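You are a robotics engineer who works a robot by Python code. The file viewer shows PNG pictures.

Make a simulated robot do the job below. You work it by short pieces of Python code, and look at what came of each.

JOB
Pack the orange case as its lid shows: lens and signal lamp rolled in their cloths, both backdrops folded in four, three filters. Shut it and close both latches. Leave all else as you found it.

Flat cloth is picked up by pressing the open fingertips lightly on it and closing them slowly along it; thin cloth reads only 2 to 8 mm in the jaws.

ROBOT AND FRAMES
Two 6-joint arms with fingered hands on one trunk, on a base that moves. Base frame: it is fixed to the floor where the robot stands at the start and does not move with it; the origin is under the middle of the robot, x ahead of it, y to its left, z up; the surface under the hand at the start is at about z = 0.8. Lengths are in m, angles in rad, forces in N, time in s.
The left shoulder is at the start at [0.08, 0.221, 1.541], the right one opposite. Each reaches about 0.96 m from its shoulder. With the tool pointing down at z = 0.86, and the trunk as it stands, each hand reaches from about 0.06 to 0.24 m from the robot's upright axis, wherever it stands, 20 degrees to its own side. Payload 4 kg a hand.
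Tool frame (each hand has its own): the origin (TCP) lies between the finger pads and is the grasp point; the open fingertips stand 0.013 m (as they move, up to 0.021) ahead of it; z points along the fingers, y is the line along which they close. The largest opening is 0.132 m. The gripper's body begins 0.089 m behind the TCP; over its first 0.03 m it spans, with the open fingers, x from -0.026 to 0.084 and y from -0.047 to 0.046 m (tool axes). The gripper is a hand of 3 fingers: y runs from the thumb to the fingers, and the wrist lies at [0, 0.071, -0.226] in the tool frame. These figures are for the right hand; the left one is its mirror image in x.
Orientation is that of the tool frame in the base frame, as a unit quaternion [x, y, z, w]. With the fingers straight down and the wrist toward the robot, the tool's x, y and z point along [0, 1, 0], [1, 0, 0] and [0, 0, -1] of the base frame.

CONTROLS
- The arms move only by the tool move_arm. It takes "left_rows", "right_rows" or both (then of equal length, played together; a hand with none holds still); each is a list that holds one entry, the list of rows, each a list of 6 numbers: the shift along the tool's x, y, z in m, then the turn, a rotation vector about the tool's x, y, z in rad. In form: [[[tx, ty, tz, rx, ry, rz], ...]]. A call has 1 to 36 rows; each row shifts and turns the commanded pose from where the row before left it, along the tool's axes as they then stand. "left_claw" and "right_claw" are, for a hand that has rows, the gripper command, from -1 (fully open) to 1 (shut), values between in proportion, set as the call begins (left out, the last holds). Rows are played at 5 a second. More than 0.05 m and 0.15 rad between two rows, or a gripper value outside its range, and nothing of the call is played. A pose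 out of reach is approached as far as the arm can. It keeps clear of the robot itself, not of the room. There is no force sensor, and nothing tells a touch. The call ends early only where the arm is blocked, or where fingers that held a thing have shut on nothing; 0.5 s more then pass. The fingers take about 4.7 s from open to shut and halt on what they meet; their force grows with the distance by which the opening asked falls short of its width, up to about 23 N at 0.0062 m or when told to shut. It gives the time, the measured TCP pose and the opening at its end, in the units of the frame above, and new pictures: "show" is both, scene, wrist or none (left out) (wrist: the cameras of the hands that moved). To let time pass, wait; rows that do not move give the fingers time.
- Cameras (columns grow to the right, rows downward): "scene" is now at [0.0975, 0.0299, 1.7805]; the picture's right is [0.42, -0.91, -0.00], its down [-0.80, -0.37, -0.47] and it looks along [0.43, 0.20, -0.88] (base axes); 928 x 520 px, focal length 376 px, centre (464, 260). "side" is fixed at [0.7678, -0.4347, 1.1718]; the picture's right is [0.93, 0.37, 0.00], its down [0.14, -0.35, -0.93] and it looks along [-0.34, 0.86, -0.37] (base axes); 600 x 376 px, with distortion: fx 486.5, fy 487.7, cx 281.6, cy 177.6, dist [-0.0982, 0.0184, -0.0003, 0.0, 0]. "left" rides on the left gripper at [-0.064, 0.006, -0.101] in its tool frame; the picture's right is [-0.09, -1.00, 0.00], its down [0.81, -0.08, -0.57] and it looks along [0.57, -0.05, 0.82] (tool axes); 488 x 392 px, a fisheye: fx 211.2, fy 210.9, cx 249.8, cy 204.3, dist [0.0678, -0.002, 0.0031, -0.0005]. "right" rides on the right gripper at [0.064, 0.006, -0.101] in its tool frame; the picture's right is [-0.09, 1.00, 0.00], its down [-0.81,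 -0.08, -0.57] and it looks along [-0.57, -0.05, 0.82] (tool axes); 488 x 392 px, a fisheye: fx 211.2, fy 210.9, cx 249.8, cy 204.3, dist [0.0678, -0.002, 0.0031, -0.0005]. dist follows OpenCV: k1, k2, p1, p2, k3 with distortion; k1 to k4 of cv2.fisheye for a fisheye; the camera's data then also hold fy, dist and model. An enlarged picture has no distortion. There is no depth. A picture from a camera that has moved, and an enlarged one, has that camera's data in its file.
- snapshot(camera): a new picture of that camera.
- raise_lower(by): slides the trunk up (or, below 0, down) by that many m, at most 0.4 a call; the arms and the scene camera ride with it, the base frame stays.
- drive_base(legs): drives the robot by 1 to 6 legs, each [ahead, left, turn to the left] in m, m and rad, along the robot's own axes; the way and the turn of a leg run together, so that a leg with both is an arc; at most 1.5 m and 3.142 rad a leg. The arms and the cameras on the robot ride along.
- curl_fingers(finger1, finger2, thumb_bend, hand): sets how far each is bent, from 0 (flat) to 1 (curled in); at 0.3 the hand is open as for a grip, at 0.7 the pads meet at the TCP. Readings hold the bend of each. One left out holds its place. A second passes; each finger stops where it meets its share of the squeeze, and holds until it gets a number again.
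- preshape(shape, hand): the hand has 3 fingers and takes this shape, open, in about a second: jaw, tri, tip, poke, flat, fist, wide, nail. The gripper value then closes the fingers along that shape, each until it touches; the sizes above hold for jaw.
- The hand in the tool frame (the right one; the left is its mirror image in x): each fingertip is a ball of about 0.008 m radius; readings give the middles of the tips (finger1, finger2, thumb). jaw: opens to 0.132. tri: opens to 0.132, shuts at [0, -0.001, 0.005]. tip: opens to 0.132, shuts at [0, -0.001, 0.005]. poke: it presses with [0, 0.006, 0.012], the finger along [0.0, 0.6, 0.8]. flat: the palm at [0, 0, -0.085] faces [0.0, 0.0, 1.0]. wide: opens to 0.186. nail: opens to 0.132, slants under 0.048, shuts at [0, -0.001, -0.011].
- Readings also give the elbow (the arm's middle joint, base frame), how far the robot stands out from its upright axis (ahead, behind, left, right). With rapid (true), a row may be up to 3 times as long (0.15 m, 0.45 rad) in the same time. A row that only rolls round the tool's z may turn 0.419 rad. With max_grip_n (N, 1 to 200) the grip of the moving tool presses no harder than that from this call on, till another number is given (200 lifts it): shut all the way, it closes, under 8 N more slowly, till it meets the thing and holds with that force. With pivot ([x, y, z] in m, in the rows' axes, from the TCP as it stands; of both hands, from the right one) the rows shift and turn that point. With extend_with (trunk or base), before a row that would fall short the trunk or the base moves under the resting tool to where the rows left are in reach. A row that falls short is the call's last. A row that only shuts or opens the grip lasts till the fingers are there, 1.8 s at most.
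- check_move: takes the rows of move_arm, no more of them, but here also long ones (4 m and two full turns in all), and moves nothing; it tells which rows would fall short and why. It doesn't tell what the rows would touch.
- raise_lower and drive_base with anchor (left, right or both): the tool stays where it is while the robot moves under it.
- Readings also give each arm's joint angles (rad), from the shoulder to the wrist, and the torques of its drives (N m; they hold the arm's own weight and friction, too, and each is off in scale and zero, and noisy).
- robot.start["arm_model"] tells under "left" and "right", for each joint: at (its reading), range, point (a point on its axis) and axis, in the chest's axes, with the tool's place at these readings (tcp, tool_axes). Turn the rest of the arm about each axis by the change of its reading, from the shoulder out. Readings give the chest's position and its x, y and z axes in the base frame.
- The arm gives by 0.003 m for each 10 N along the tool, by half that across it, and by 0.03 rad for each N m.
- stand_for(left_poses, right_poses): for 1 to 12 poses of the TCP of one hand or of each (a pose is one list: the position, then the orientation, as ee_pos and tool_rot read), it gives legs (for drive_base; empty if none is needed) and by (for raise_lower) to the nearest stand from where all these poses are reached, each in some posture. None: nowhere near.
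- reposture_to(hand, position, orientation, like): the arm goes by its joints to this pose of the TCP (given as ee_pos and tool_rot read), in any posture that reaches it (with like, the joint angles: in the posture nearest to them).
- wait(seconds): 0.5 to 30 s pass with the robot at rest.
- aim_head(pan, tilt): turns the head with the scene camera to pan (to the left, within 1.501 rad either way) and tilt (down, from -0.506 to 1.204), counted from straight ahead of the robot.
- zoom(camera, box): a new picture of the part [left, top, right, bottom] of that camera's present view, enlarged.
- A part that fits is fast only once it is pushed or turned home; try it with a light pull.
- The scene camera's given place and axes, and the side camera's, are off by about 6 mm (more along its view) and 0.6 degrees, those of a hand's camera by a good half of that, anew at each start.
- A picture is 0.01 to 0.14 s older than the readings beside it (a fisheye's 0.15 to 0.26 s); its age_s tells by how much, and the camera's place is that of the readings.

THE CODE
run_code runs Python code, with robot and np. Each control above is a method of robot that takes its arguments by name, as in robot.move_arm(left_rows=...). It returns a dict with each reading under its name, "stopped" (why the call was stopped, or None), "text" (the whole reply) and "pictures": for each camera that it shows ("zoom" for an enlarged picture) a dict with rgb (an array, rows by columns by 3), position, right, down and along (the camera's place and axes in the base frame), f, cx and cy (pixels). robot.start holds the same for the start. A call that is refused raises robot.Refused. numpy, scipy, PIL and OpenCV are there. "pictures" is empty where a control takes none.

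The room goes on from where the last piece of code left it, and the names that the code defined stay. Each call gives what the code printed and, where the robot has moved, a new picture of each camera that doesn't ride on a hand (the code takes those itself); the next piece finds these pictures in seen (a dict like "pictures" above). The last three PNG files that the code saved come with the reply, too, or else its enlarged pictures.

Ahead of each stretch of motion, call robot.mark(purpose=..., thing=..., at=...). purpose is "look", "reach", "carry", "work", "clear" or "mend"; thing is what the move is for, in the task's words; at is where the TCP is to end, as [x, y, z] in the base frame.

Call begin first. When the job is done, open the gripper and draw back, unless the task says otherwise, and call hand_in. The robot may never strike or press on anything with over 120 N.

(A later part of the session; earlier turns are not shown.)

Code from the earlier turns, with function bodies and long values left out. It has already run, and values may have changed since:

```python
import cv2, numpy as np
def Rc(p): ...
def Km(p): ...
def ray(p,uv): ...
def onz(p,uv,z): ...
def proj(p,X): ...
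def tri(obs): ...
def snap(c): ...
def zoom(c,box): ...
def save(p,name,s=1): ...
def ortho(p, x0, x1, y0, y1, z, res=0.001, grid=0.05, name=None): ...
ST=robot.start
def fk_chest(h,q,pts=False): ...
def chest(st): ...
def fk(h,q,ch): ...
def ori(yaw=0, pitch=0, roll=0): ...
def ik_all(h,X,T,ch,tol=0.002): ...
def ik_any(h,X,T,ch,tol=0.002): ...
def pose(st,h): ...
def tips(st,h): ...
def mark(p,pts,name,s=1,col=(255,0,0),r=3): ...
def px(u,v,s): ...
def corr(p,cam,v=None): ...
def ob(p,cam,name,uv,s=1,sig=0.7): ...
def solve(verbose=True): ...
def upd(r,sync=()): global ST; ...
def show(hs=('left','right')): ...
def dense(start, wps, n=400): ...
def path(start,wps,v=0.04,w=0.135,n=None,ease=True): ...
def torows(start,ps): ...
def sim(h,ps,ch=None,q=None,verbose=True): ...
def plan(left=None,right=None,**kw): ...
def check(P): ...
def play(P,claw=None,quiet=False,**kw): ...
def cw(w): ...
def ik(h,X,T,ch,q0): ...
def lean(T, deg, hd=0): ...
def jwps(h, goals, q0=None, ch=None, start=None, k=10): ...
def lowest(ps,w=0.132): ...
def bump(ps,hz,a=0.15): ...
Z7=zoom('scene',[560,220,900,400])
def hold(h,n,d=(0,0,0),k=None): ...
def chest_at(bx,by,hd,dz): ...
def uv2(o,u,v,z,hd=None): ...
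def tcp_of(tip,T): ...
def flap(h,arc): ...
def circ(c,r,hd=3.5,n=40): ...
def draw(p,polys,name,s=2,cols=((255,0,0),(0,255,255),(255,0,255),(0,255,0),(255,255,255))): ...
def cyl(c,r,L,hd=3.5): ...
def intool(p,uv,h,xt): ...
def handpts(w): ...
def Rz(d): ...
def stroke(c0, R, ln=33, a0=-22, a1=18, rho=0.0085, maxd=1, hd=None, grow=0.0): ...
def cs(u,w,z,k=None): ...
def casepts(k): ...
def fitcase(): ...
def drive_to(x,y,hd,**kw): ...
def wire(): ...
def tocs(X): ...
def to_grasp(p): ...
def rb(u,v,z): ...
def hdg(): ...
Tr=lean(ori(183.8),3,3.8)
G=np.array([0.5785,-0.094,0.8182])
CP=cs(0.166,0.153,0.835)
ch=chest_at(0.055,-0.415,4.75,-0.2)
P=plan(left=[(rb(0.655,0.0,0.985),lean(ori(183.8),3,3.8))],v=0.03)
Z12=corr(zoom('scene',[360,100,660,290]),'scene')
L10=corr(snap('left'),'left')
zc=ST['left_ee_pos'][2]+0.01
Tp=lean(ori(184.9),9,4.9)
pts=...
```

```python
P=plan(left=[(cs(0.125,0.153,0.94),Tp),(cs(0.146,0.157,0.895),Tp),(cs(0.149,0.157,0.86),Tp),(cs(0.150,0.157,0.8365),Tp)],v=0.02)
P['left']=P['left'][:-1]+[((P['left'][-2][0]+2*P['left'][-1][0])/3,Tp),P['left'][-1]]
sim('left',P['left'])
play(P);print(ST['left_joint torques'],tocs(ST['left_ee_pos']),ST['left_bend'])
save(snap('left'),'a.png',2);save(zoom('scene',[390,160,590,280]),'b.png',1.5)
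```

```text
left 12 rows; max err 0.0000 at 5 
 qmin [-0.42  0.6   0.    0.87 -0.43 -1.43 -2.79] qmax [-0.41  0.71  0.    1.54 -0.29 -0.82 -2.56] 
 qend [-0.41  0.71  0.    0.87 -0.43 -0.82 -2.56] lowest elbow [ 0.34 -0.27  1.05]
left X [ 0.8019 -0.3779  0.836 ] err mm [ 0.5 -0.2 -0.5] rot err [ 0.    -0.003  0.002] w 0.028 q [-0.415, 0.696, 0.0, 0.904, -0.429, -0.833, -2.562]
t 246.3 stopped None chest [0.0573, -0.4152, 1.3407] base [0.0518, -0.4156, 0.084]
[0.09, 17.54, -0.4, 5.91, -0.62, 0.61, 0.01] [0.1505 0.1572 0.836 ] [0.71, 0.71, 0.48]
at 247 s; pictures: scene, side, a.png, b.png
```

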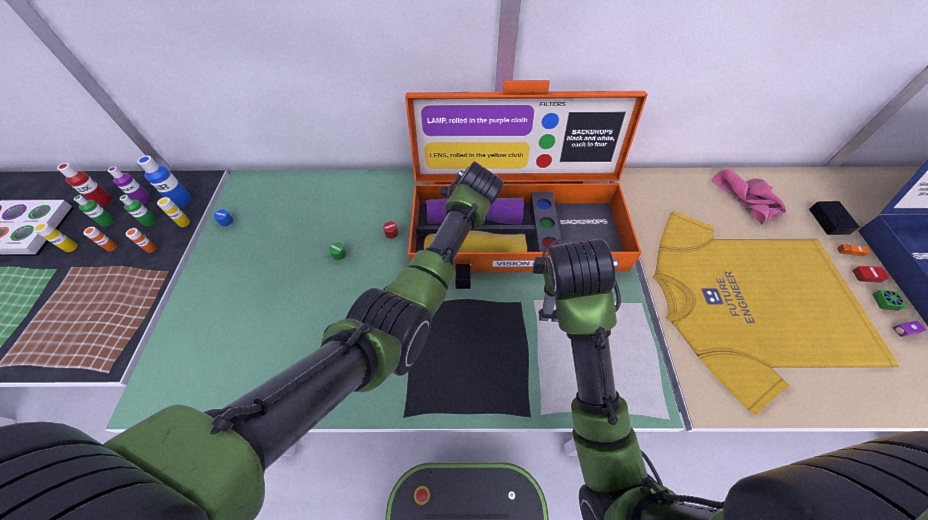

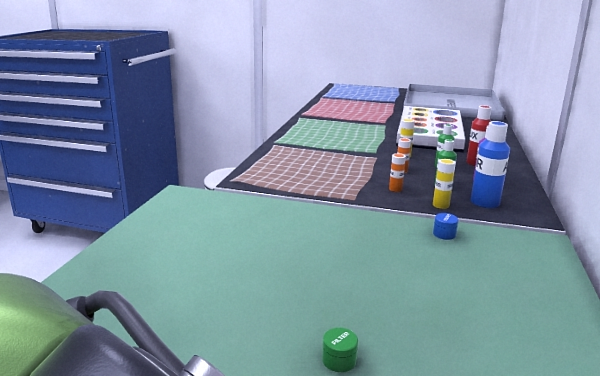

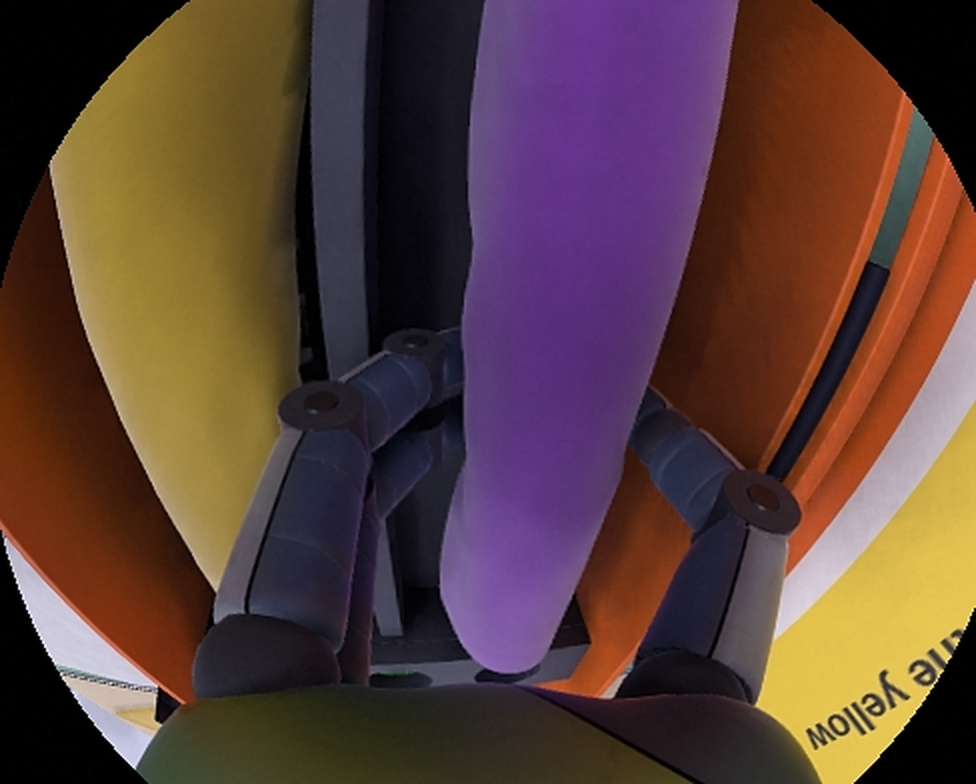

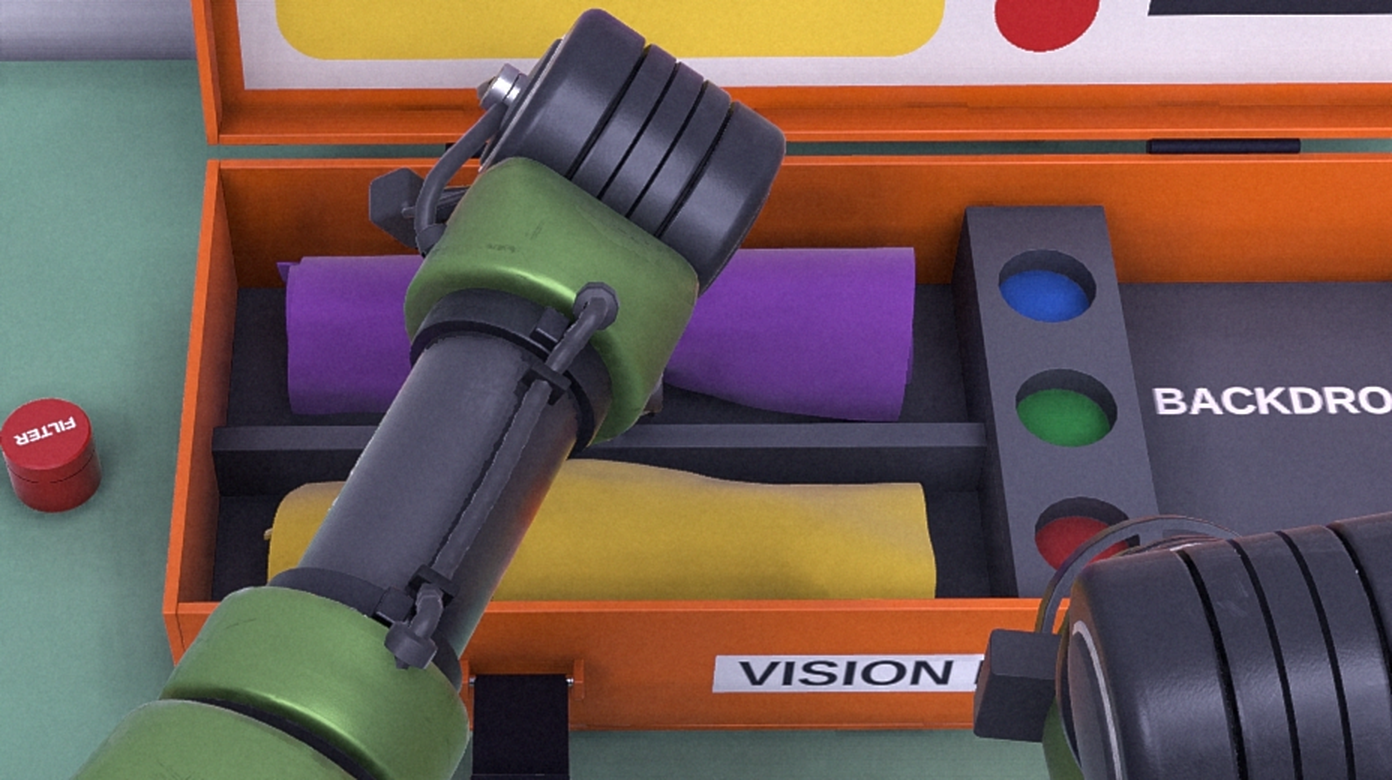

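```python
robot.mark(purpose='clear',thing='signal lamp rolled in the purple cloth',at=list(cs(0.14,0.157,0.92)))
upd(robot.curl_fingers(finger1=0.615,finger2=0.615,thumb_bend=0.465,hand='left'));show(['left']);print(ST['left_fingertips'],ST['left_bend'],ST['left_joint torques'])
save(snap('left'),'a.png',2);save(zoom('scene',[390,160,590,280]),'b.png',1.5)
```

```text
left X [ 0.8062 -0.3777  0.8403] err mm [4.8 0.  3.8] rot err [ 0.    -0.006  0.002] w 0.0484 q [-0.414, 0.703, 0.0, 0.904, -0.428, -0.833, -2.564]
t 248.1 stopped None chest [0.0583, -0.4151, 1.3407] base [0.0519, -0.4155, 0.084]
[[-0.0122, 0.0152, 0.0048], [0.0116, 0.0156, 0.0051], [-0.0001, -0.0469, 0.0044]] [0.66, 0.66, 0.47] [-2.9, 10.64, 0.01, 2.99, 0.73, -1.42, -0.02]
at 248 s; pictures: scene, side, a.png, b.png
```

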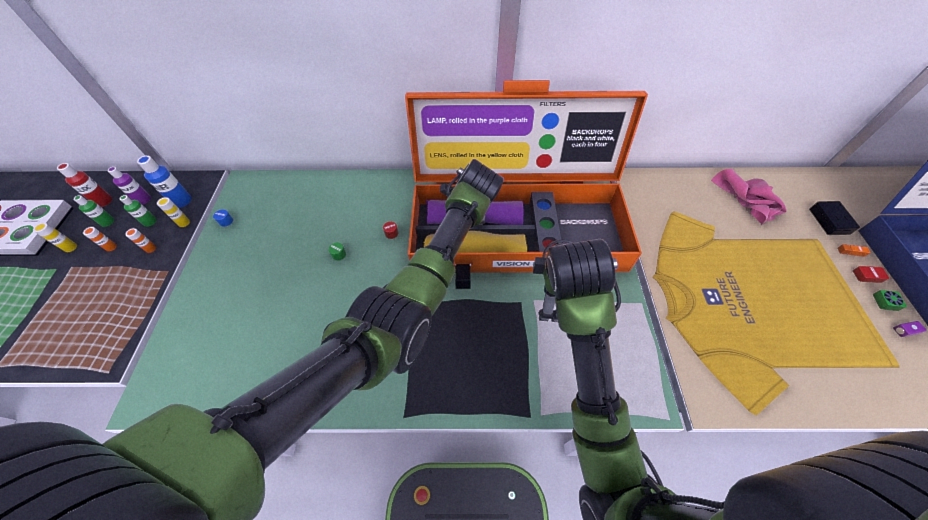

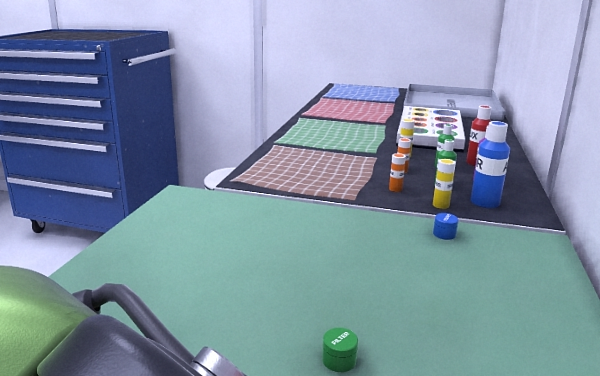

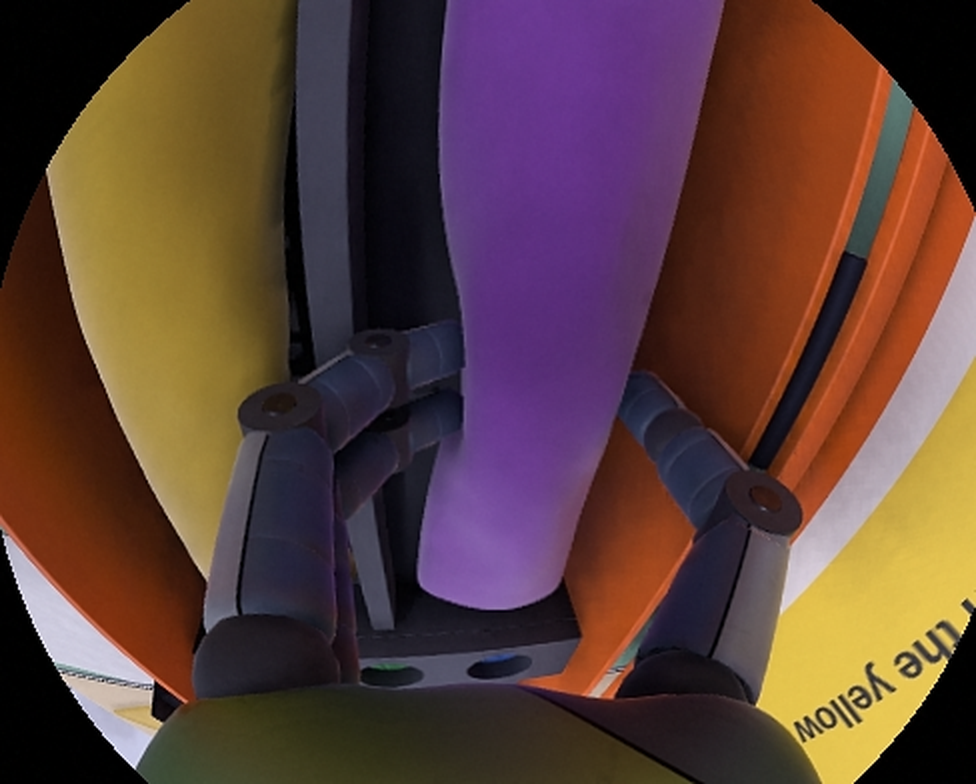

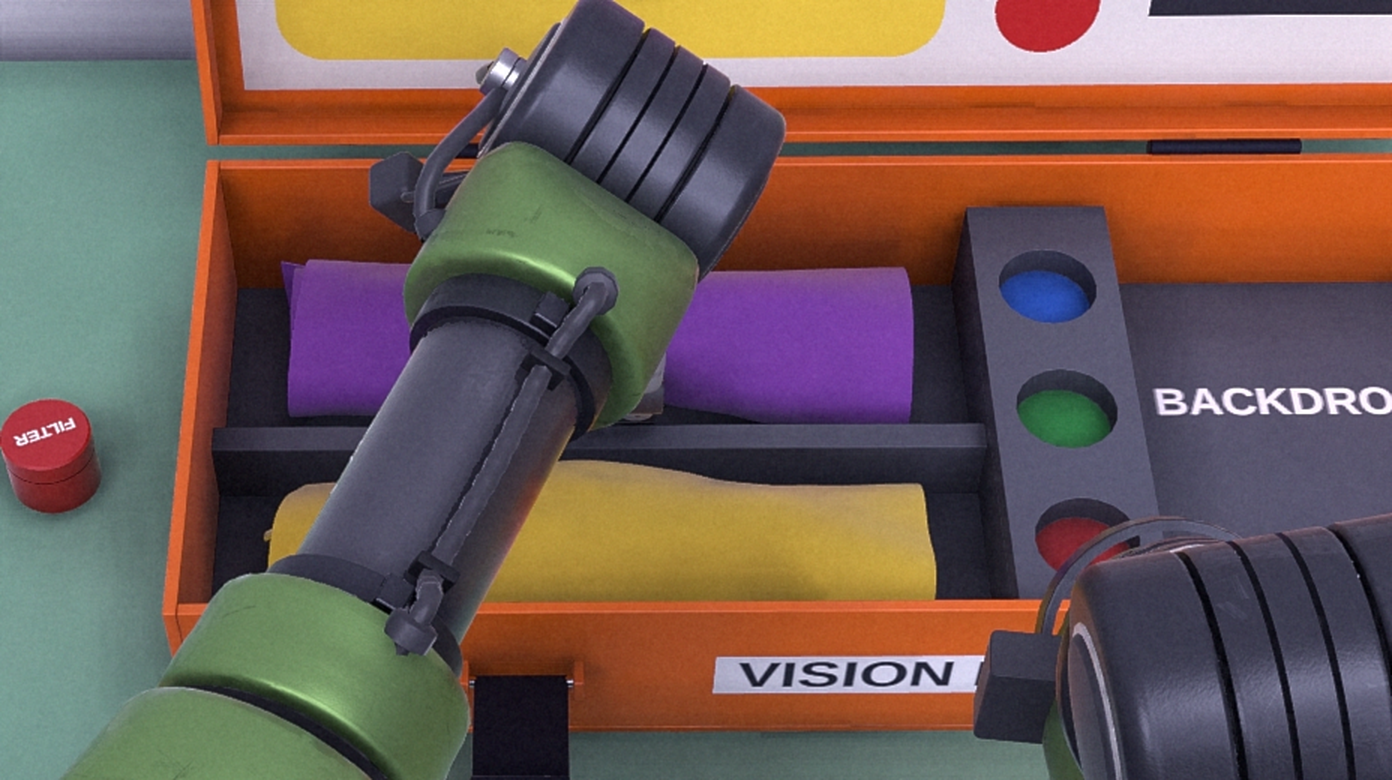

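```python
ps=[(cs(u,0.157,z),Tp) for u,z in [(0.152,0.842),(0.153,0.849),(0.153,0.858),(0.152,0.87),(0.149,0.888),(0.14,0.91),(0.125,0.925)]]
play({'left':ps});print(ST['left_fingertips'])
save(snap('left'),'a.png',2)
ortho(corr(Z7,'scene'),0.28,0.62,-0.82,-0.22,0.802,0.0005,name='b.png');
ortho(corr(zoom('scene',[385,280,690,440]),'scene'),0.28,0.62,-0.82,-0.22,0.802,0.0005,name='c.png');
```

```text
left X [ 0.7761 -0.3798  0.9253] err mm [-0.4  0.1  0.3] rot err [ 0.001 -0.003 -0.   ] w 0.0568 q [-0.433, 0.635, 0.0, 1.269, -0.363, -1.119, -2.684]
t 250.0 stopped None chest [0.0566, -0.4152, 1.3407] base [0.0518, -0.4155, 0.084]
[[-0.0114, 0.0228, 0.0056], [0.0124, 0.0221, 0.0047], [0.0007, -0.0481, 0.0041]]
at 250 s; pictures: scene, side, a.png, b.png, c.png
```

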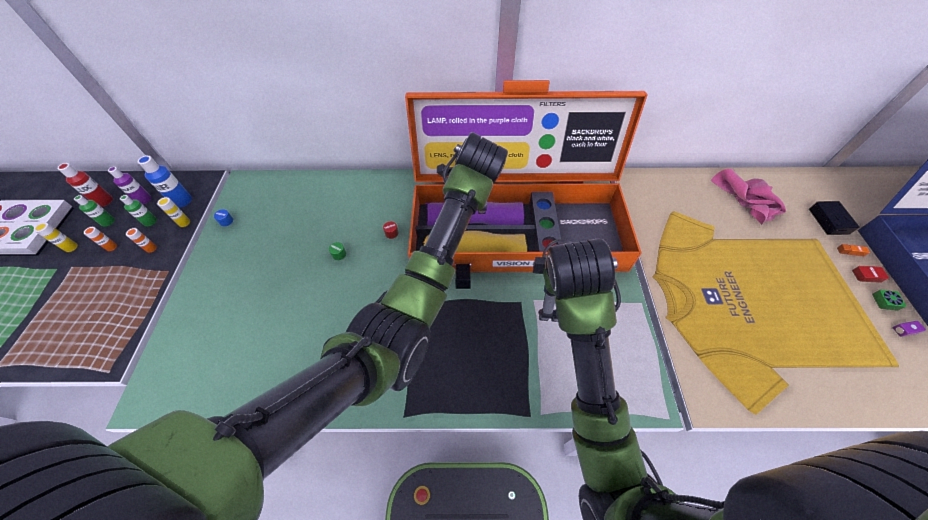

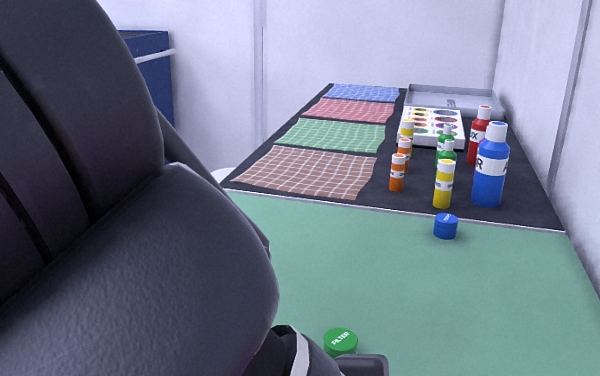

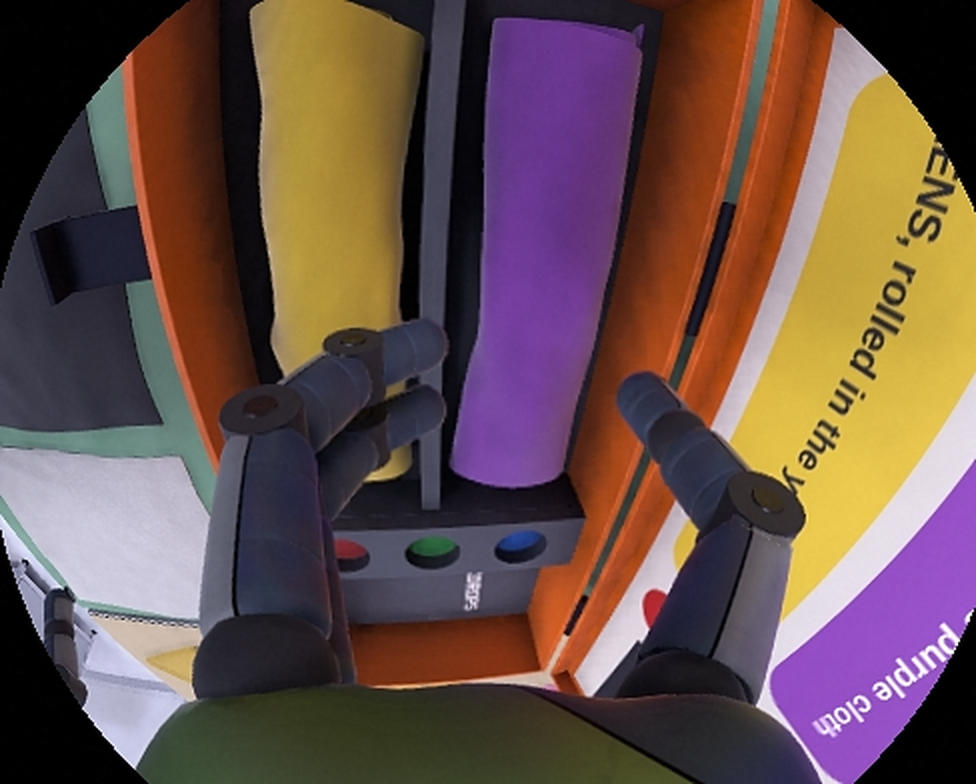

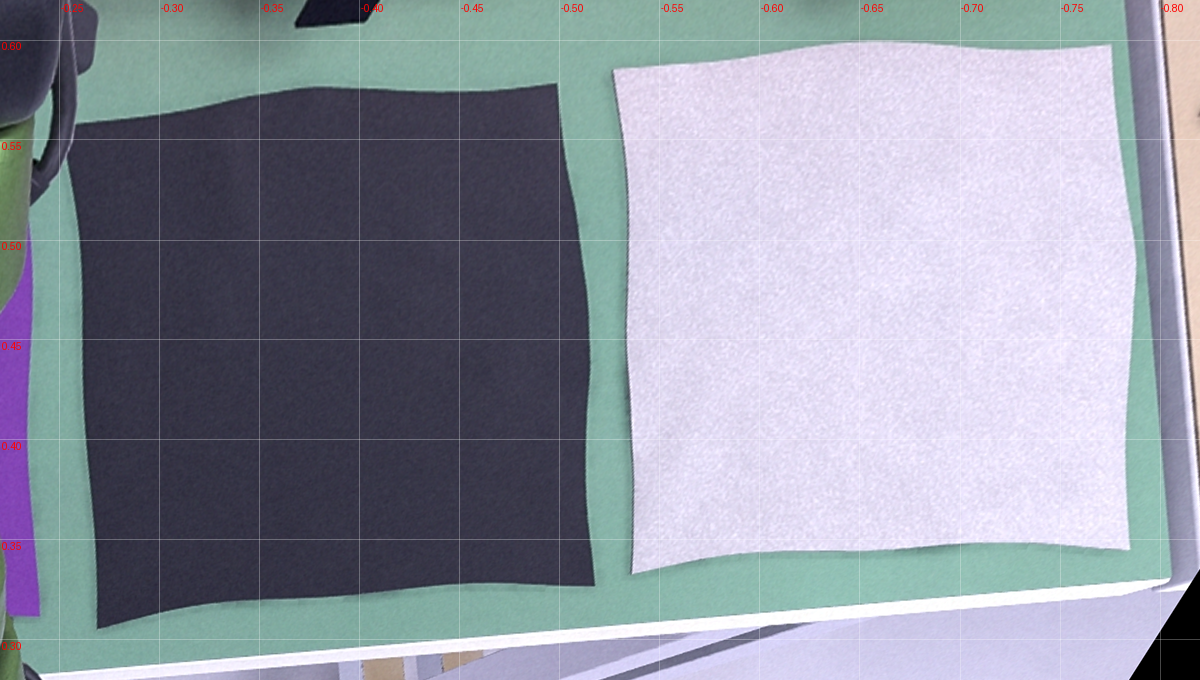

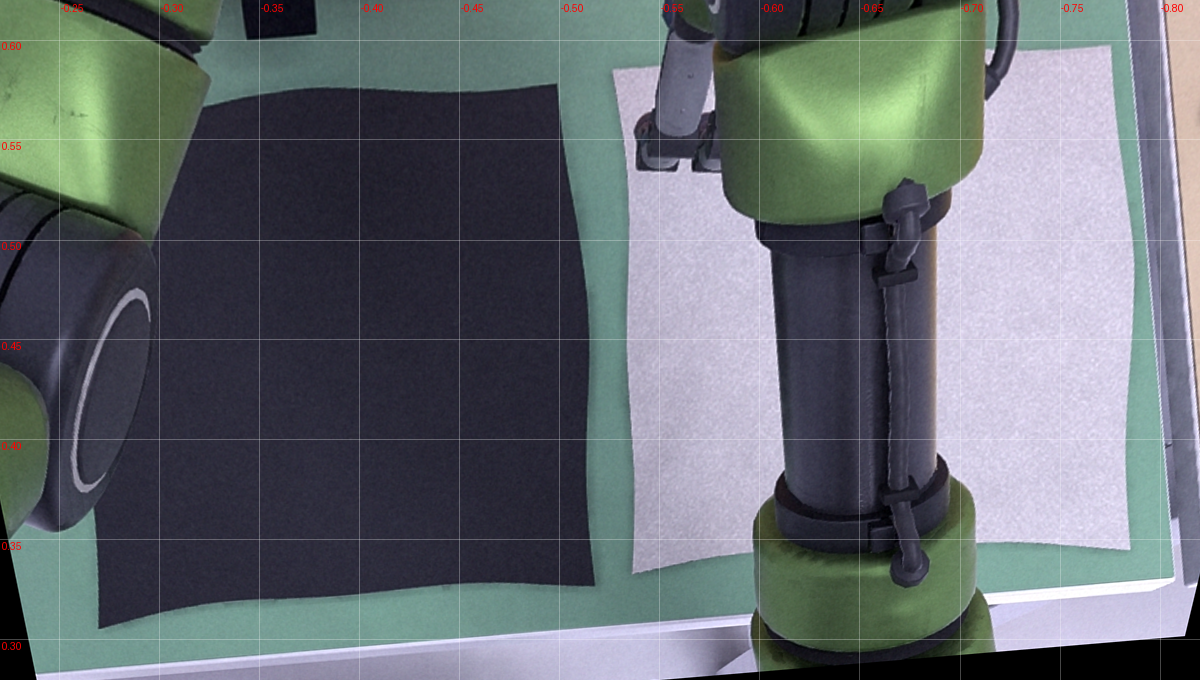

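```python
HD=4.5;U=np.array([np.cos(np.radians(HD)),np.sin(np.radians(HD)),0]);V=np.array([-U[1],U[0],0]);TD=ori(180+HD)
BC=np.array([0.445,-0.385])
for dz in [-0.2,-0.12,-0.05]:
    ch=chest_at(0.052,-0.4155,4.8,dz);print('dz',dz)
    for nm,h,X,T,q0 in [('pinch','left',uv2(BC,0,0.082,0.814),TD,[-0.4,-0.2,0,2.0,-0.3,-1.3,-2.7]),
        ('high near','left',uv2(BC,-0.10,0.082,0.935),TD,[-0.6,-0.3,0,2.3,-0.3,-1.6,-2.7]),
        ('end far','left',uv2(BC,0.045,0.082,0.83),lean(TD,-35,HD),[-0.3,0.2,0,1.6,0,-1.7,-2.8]),
        ('high far','left',uv2(BC,0.10,0.082,0.935),TD,[-0.3,0.2,0,1.8,-0.3,-1.5,-2.7]),
        ('end near','left',uv2(BC,-0.06,0.082,0.828),lean(TD,35,HD),[-0.8,-0.4,0,2.0,-1,-1,-2.2]),
        ('p2 near','right',uv2(BC,-0.01,0,0.815),ori(90+HD),[-0.7,0,0,1.6,-0.7,-1.8,-1.0]),
        ('p2 lift','right',uv2(BC,0.0,0,0.94),ori(120+HD),[-0.7,0,0,1.8,-0.7,-1.8,-1.5]),
        ('case','right',cs(0.15,0.443,0.83),TD,[-0.3,0.8,0,0.8,-0.3,-1,-2.7])]:
        c=ch if nm!='case' else chest_at(0.085,-0.69,4.8,dz)
        q,e=ik(h,X,T,c,q0);print('  ',nm,round(e,4),q.round(2))
```

```text
dz -0.2
   pinch 0.0 [-0.51 -0.25  0.    2.14 -0.33 -1.27 -2.64]
   high near 0.0066 [-0.76 -0.32  0.    2.57 -0.47 -1.7  -2.58]
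   end far 0.0 [-0.31  0.22  0.    1.67 -0.02 -1.81 -2.84]
   high far 0.0 [-0.38  0.12  0.    2.13 -0.24 -1.59 -2.85]
   end near 0.0 [-1.11 -0.62  0.    2.18 -1.28 -1.12 -1.69]
   p2 near 0.0555 [-0.73 -0.01  0.    1.86 -0.59 -2.01 -1.13]
   p2 lift 0.0465 [-0.78  0.06  0.    2.14 -0.83 -2.01 -1.83]
   case 0.0 [-0.31  0.73  0.    0.86 -0.25 -0.93 -2.74]
dz -0.12
   pinch 0.0 [-0.51 -0.27  0.    1.92 -0.37 -1.05 -2.55]
   high near 0.0 [-0.76 -0.46  0.    2.41 -0.46 -1.42 -2.44]
   end far 0.0 [-0.31  0.2   0.    1.47 -0.02 -1.58 -2.84]
   high far 0.0 [-0.38  0.02  0.    1.99 -0.24 -1.36 -2.79]
   end near 0.0 [-1.11 -0.57  0.    1.92 -1.39 -1.07 -1.45]
   p2 near 0.0186 [-0.75  0.07  0.    1.56 -0.55 -2.01 -0.99]
   p2 lift 0.0146 [-0.78  0.06  0.    1.95 -0.77 -2.01 -1.67]
   case 0.0001 [-0.31  0.93  0.    0.21 -0.42 -0.51 -2.53]
dz -0.05
   pinch 0.0 [-0.51 -0.24  0.    1.69 -0.42 -0.86 -2.45]
   high near 0.0 [-0.76 -0.49  0.    2.22 -0.48 -1.23 -2.34]
   end far 0.0 [-0.31  0.22  0.    1.23 -0.02 -1.37 -2.83]
   high far 0.0 [-0.38 -0.02  0.    1.83 -0.26 -1.16 -2.74]
   end near 0.0 [-1.11 -0.5   0.    1.66 -1.49 -1.05 -1.24]
   p2 near 0.0 [-0.76  0.14  0.    1.29 -0.51 -1.91 -0.86]
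   p2 lift 0.0 [-0.79  0.05  0.    1.76 -0.72 -1.93 -1.53]
   case 0.0313 [-0.31  0.83  0.    0.21 -0.58 -0.34 -2.35]
at 250 s; pictures: none, as the robot has not moved
```

```python
PL=np.array([0.439,-0.303,0.814]);PR=np.array([0.4515,-0.467,0.814])
P=plan(left=[([0.62,-0.33,0.93],TD),(PL+[0.025,0,0.065],TD),(PL+[0,0,0.01],TD)],right=[(PR+[0.01,-0.012,0.06],TD),(PR+[0,0,0.01],TD)],v=0.04)
P['left']+=[(PL+[0,0,0.003],TD),(PL,TD)];P['right']+=[(PR+[0,0,0.003],TD),(PR,TD)]
check(P)
robot.mark(purpose='reach',thing='black backdrop',at=list(PL))
play(P,claw={'left':cw(0.038),'right':cw(0.038)})
for h in P: print(ST[h+'_joint torques'],ST[h+'_fingertips'])
save(snap('left'),'a.png',2);save(snap('right'),'b.png',2)
```

```text
left 13 rows; max err 0.0000 at 2 
 qmin [-0.52 -0.25  0.    1.33 -0.34 -1.54 -2.81] qmax [-0.41  0.6   0.    2.23 -0.25 -1.17 -2.63] 
 qend [-0.52 -0.25  0.    2.14 -0.33 -1.28 -2.63] lowest elbow [ 0.1  -0.19  0.96]
right 13 rows; max err 0.0000 at 12 
 qmin [-0.51 -0.25  0.    2.14 -0.34 -1.6  -2.87] qmax [-0.24 -0.05  0.    2.32 -0.22 -1.28 -2.63] 
 qend [-0.51 -0.25  0.    2.14 -0.34 -1.28 -2.63] lowest elbow [ 0.15 -0.63  0.96]
every row is in reach
left fingertips at the last pose, as now bent (base frame): [[0.415, -0.293, 0.808], [0.418, -0.317, 0.808], [0.487, -0.3, 0.809]]
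right fingertips at the last pose, as now bent (base frame): [[0.428, -0.482, 0.809], [0.426, -0.458, 0.809], [0.478, -0.466, 0.81]]
left X [ 0.4392 -0.303   0.8145] err mm [0.2 0.  0.5] rot err [-0.003 -0.    -0.001] w 0.0392 q [-0.527, -0.25, 0.0, 2.143, -0.34, -1.278, -2.623]
right X [ 0.4514 -0.4666  0.8148] err mm [-0.1  0.4  0.8] rot err [-0.001 -0.004 -0.001] w 0.0392 q [-0.517, -0.262, 0.0, 2.154, -0.346, -1.276, -2.621]
t 253.2 stopped None chest [0.0544, -0.4147, 1.3408] base [0.0518, -0.4155, 0.084]
[-0.37, 3.7, -0.2, 4.13, -0.17, 0.16, 0.0] [[-0.012, 0.0273, 0.0055], [0.0117, 0.0265, 0.0044], [-0.0002, -0.0283, 0.0046]]
[-0.06, 3.06, 0.43, 5.58, -0.13, 0.25, -0.13] [[0.0116, 0.0274, 0.0053], [-0.0124, 0.0267, 0.0045], [-0.0001, -0.0272, 0.0046]]
at 253 s; pictures: scene, side, a.png, b.png
```

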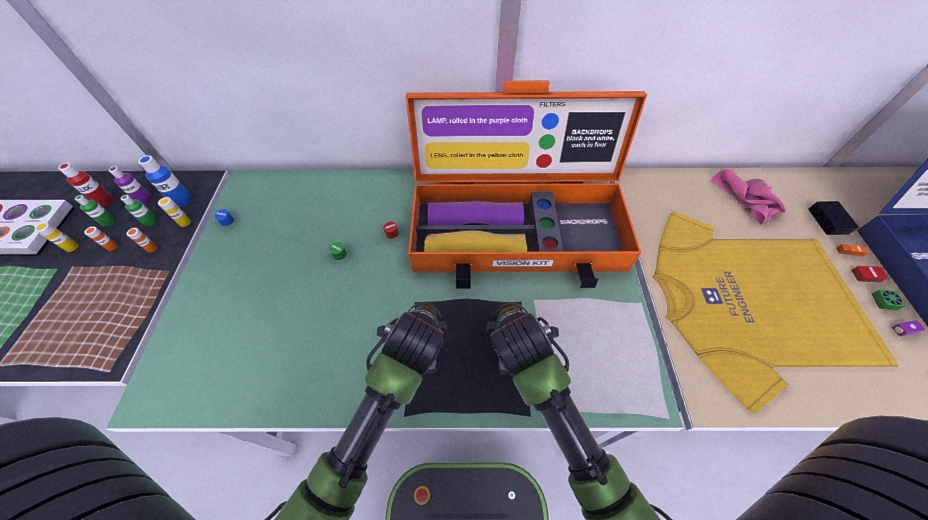

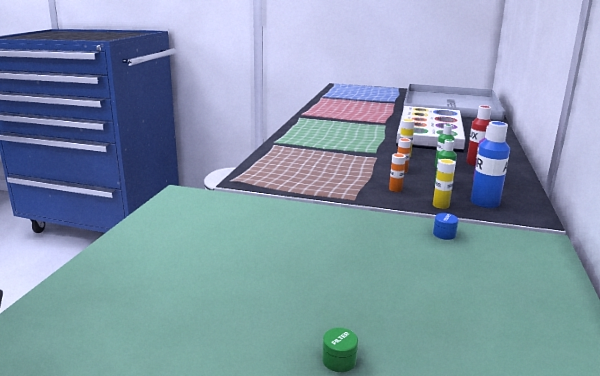

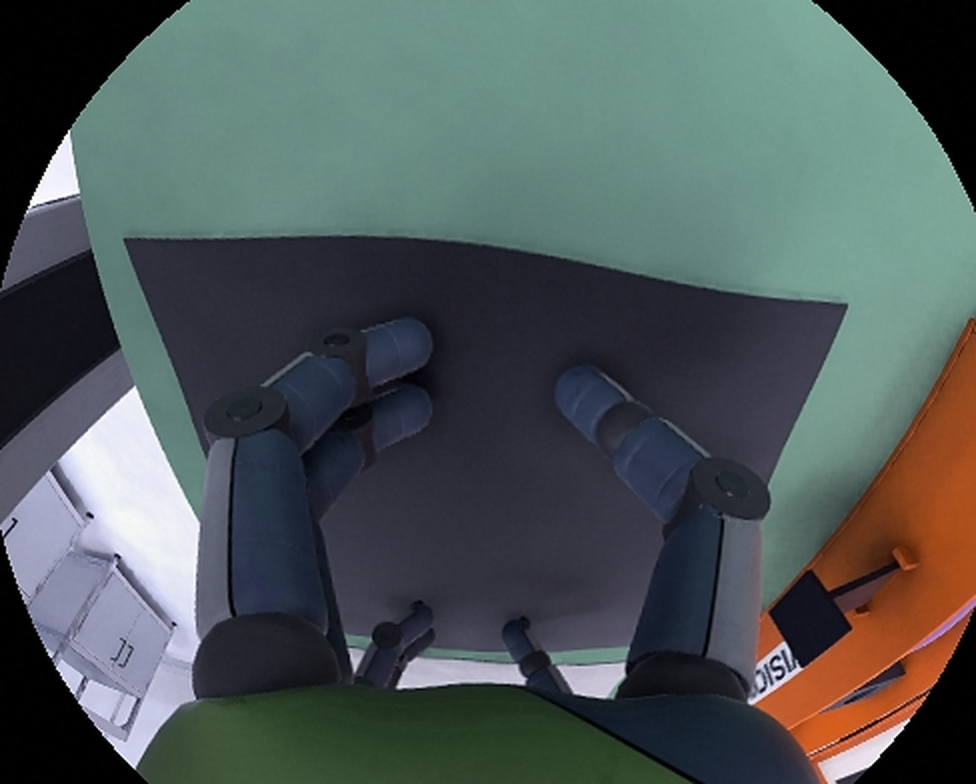

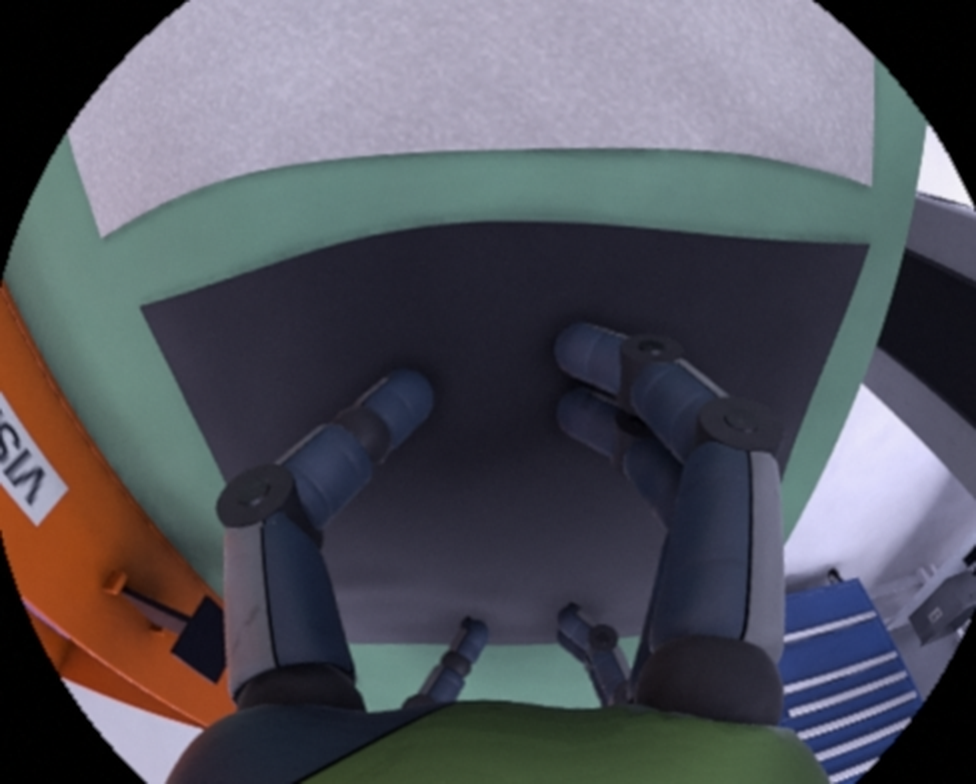

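```python
robot.mark(purpose='work',thing='black backdrop',at=list(PL+[0.04,0,0.01]))
play({h:hold(h,9,(0,0,-0.001),1) for h in ['left','right']},claw=1,max_grip_n=15)
for h in P: print(ST[h+'_fingertips'])
save(snap('left'),'a.png',2);save(snap('right'),'b.png',2)
```

```text
left X [ 0.4391 -0.3033  0.8159] err mm [ 0.1 -0.3  2.9] rot err [-0.005 -0.006 -0.001] w 0.0 q [-0.529, -0.251, 0.0, 2.147, -0.34, -1.276, -2.623]
right X [ 0.4509 -0.4666  0.8148] err mm [-0.6  0.4  1.8] rot err [ 0.001  0.001 -0.001] w 0.0 q [-0.513, -0.26, 0.0, 2.152, -0.339, -1.279, -2.627]
t 257.5 stopped None chest [0.0538, -0.4146, 1.3407] base [0.0518, -0.4156, 0.084]
[[-0.0123, 0.0093, 0.0059], [0.0117, 0.0085, 0.0057], [0.0004, -0.006, 0.0047]]
[[0.0119, 0.0018, 0.0054], [-0.0114, 0.0023, 0.0059], [0.0006, -0.0089, 0.0041]]
at 258 s; pictures: scene, side, a.png, b.png
```

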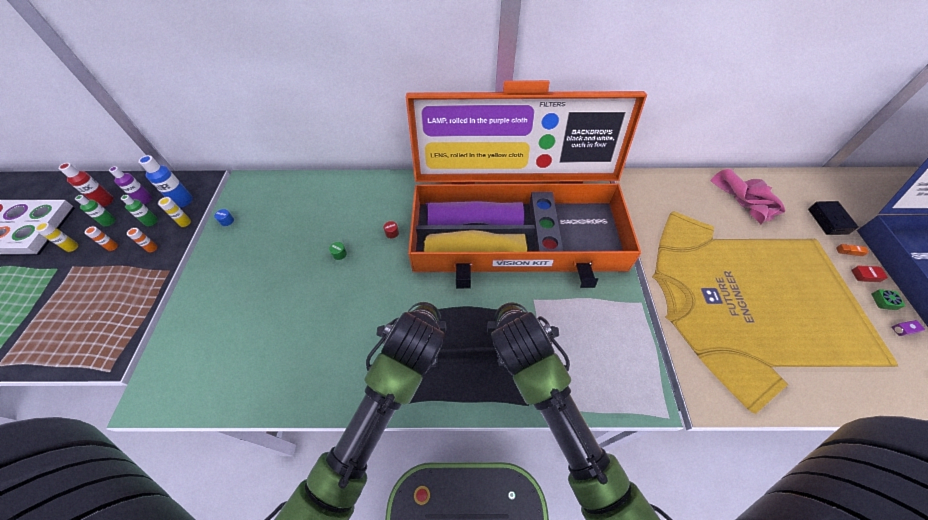

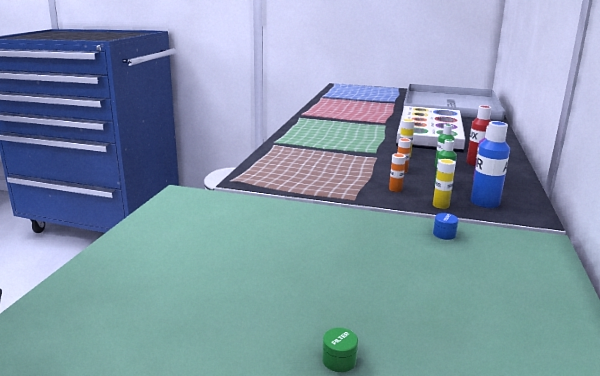

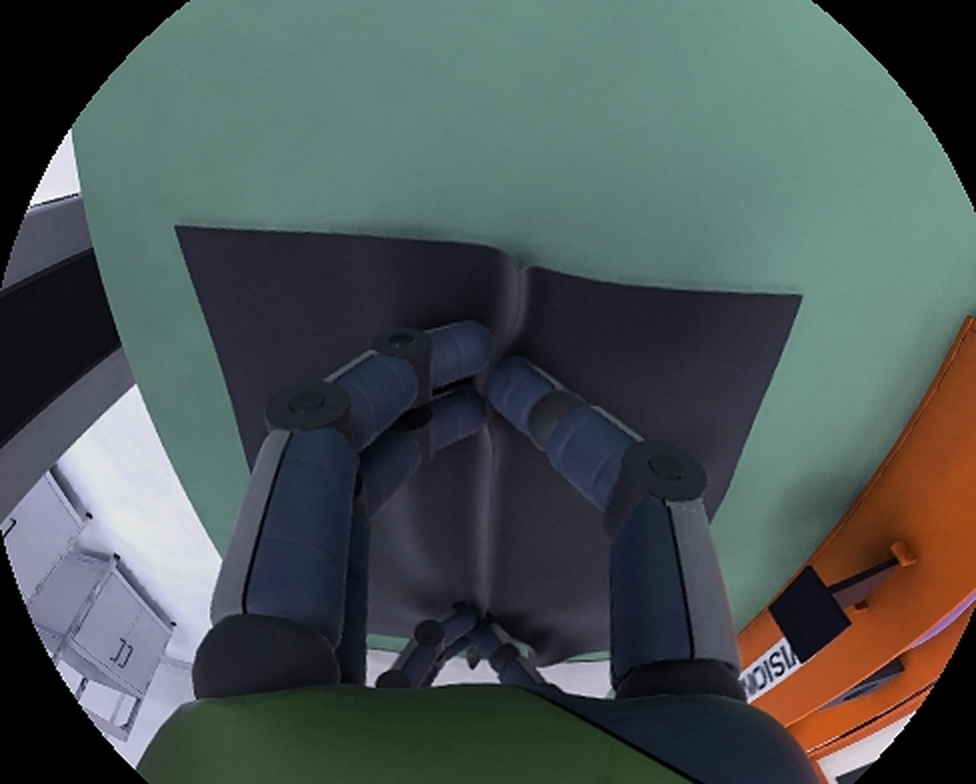

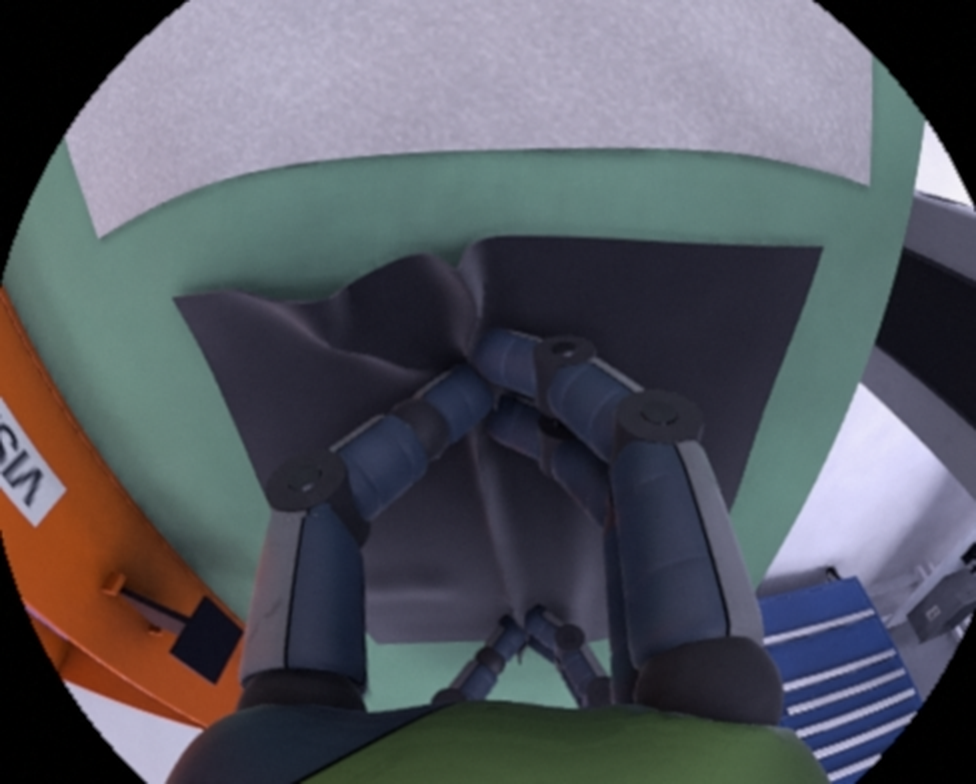

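```python
upd(robot.raise_lower(by=0.125),sync=('left','right'));show()
save(snap('left'),'a.png',2);save(snap('right'),'b.png',2);save(zoom('scene',[380,260,560,420]),'c.png',1.5)
```

```text
left X [ 0.439  -0.3034  0.9367] err mm [0. 0. 0.] rot err [0. 0. 0.] w 0.0 q [-0.529, -0.253, 0.0, 2.138, -0.342, -1.271, -2.62]
right X [ 0.4513 -0.4664  0.9372] err mm [0. 0. 0.] rot err [0. 0. 0.] w 0.0 q [-0.515, -0.262, 0.0, 2.147, -0.342, -1.276, -2.621]
t 259.5 stopped None chest [0.0548, -0.4146, 1.4656] base [0.0518, -0.4156, 0.084]
at 260 s; pictures: scene, side, a.png, b.png, c.png
```

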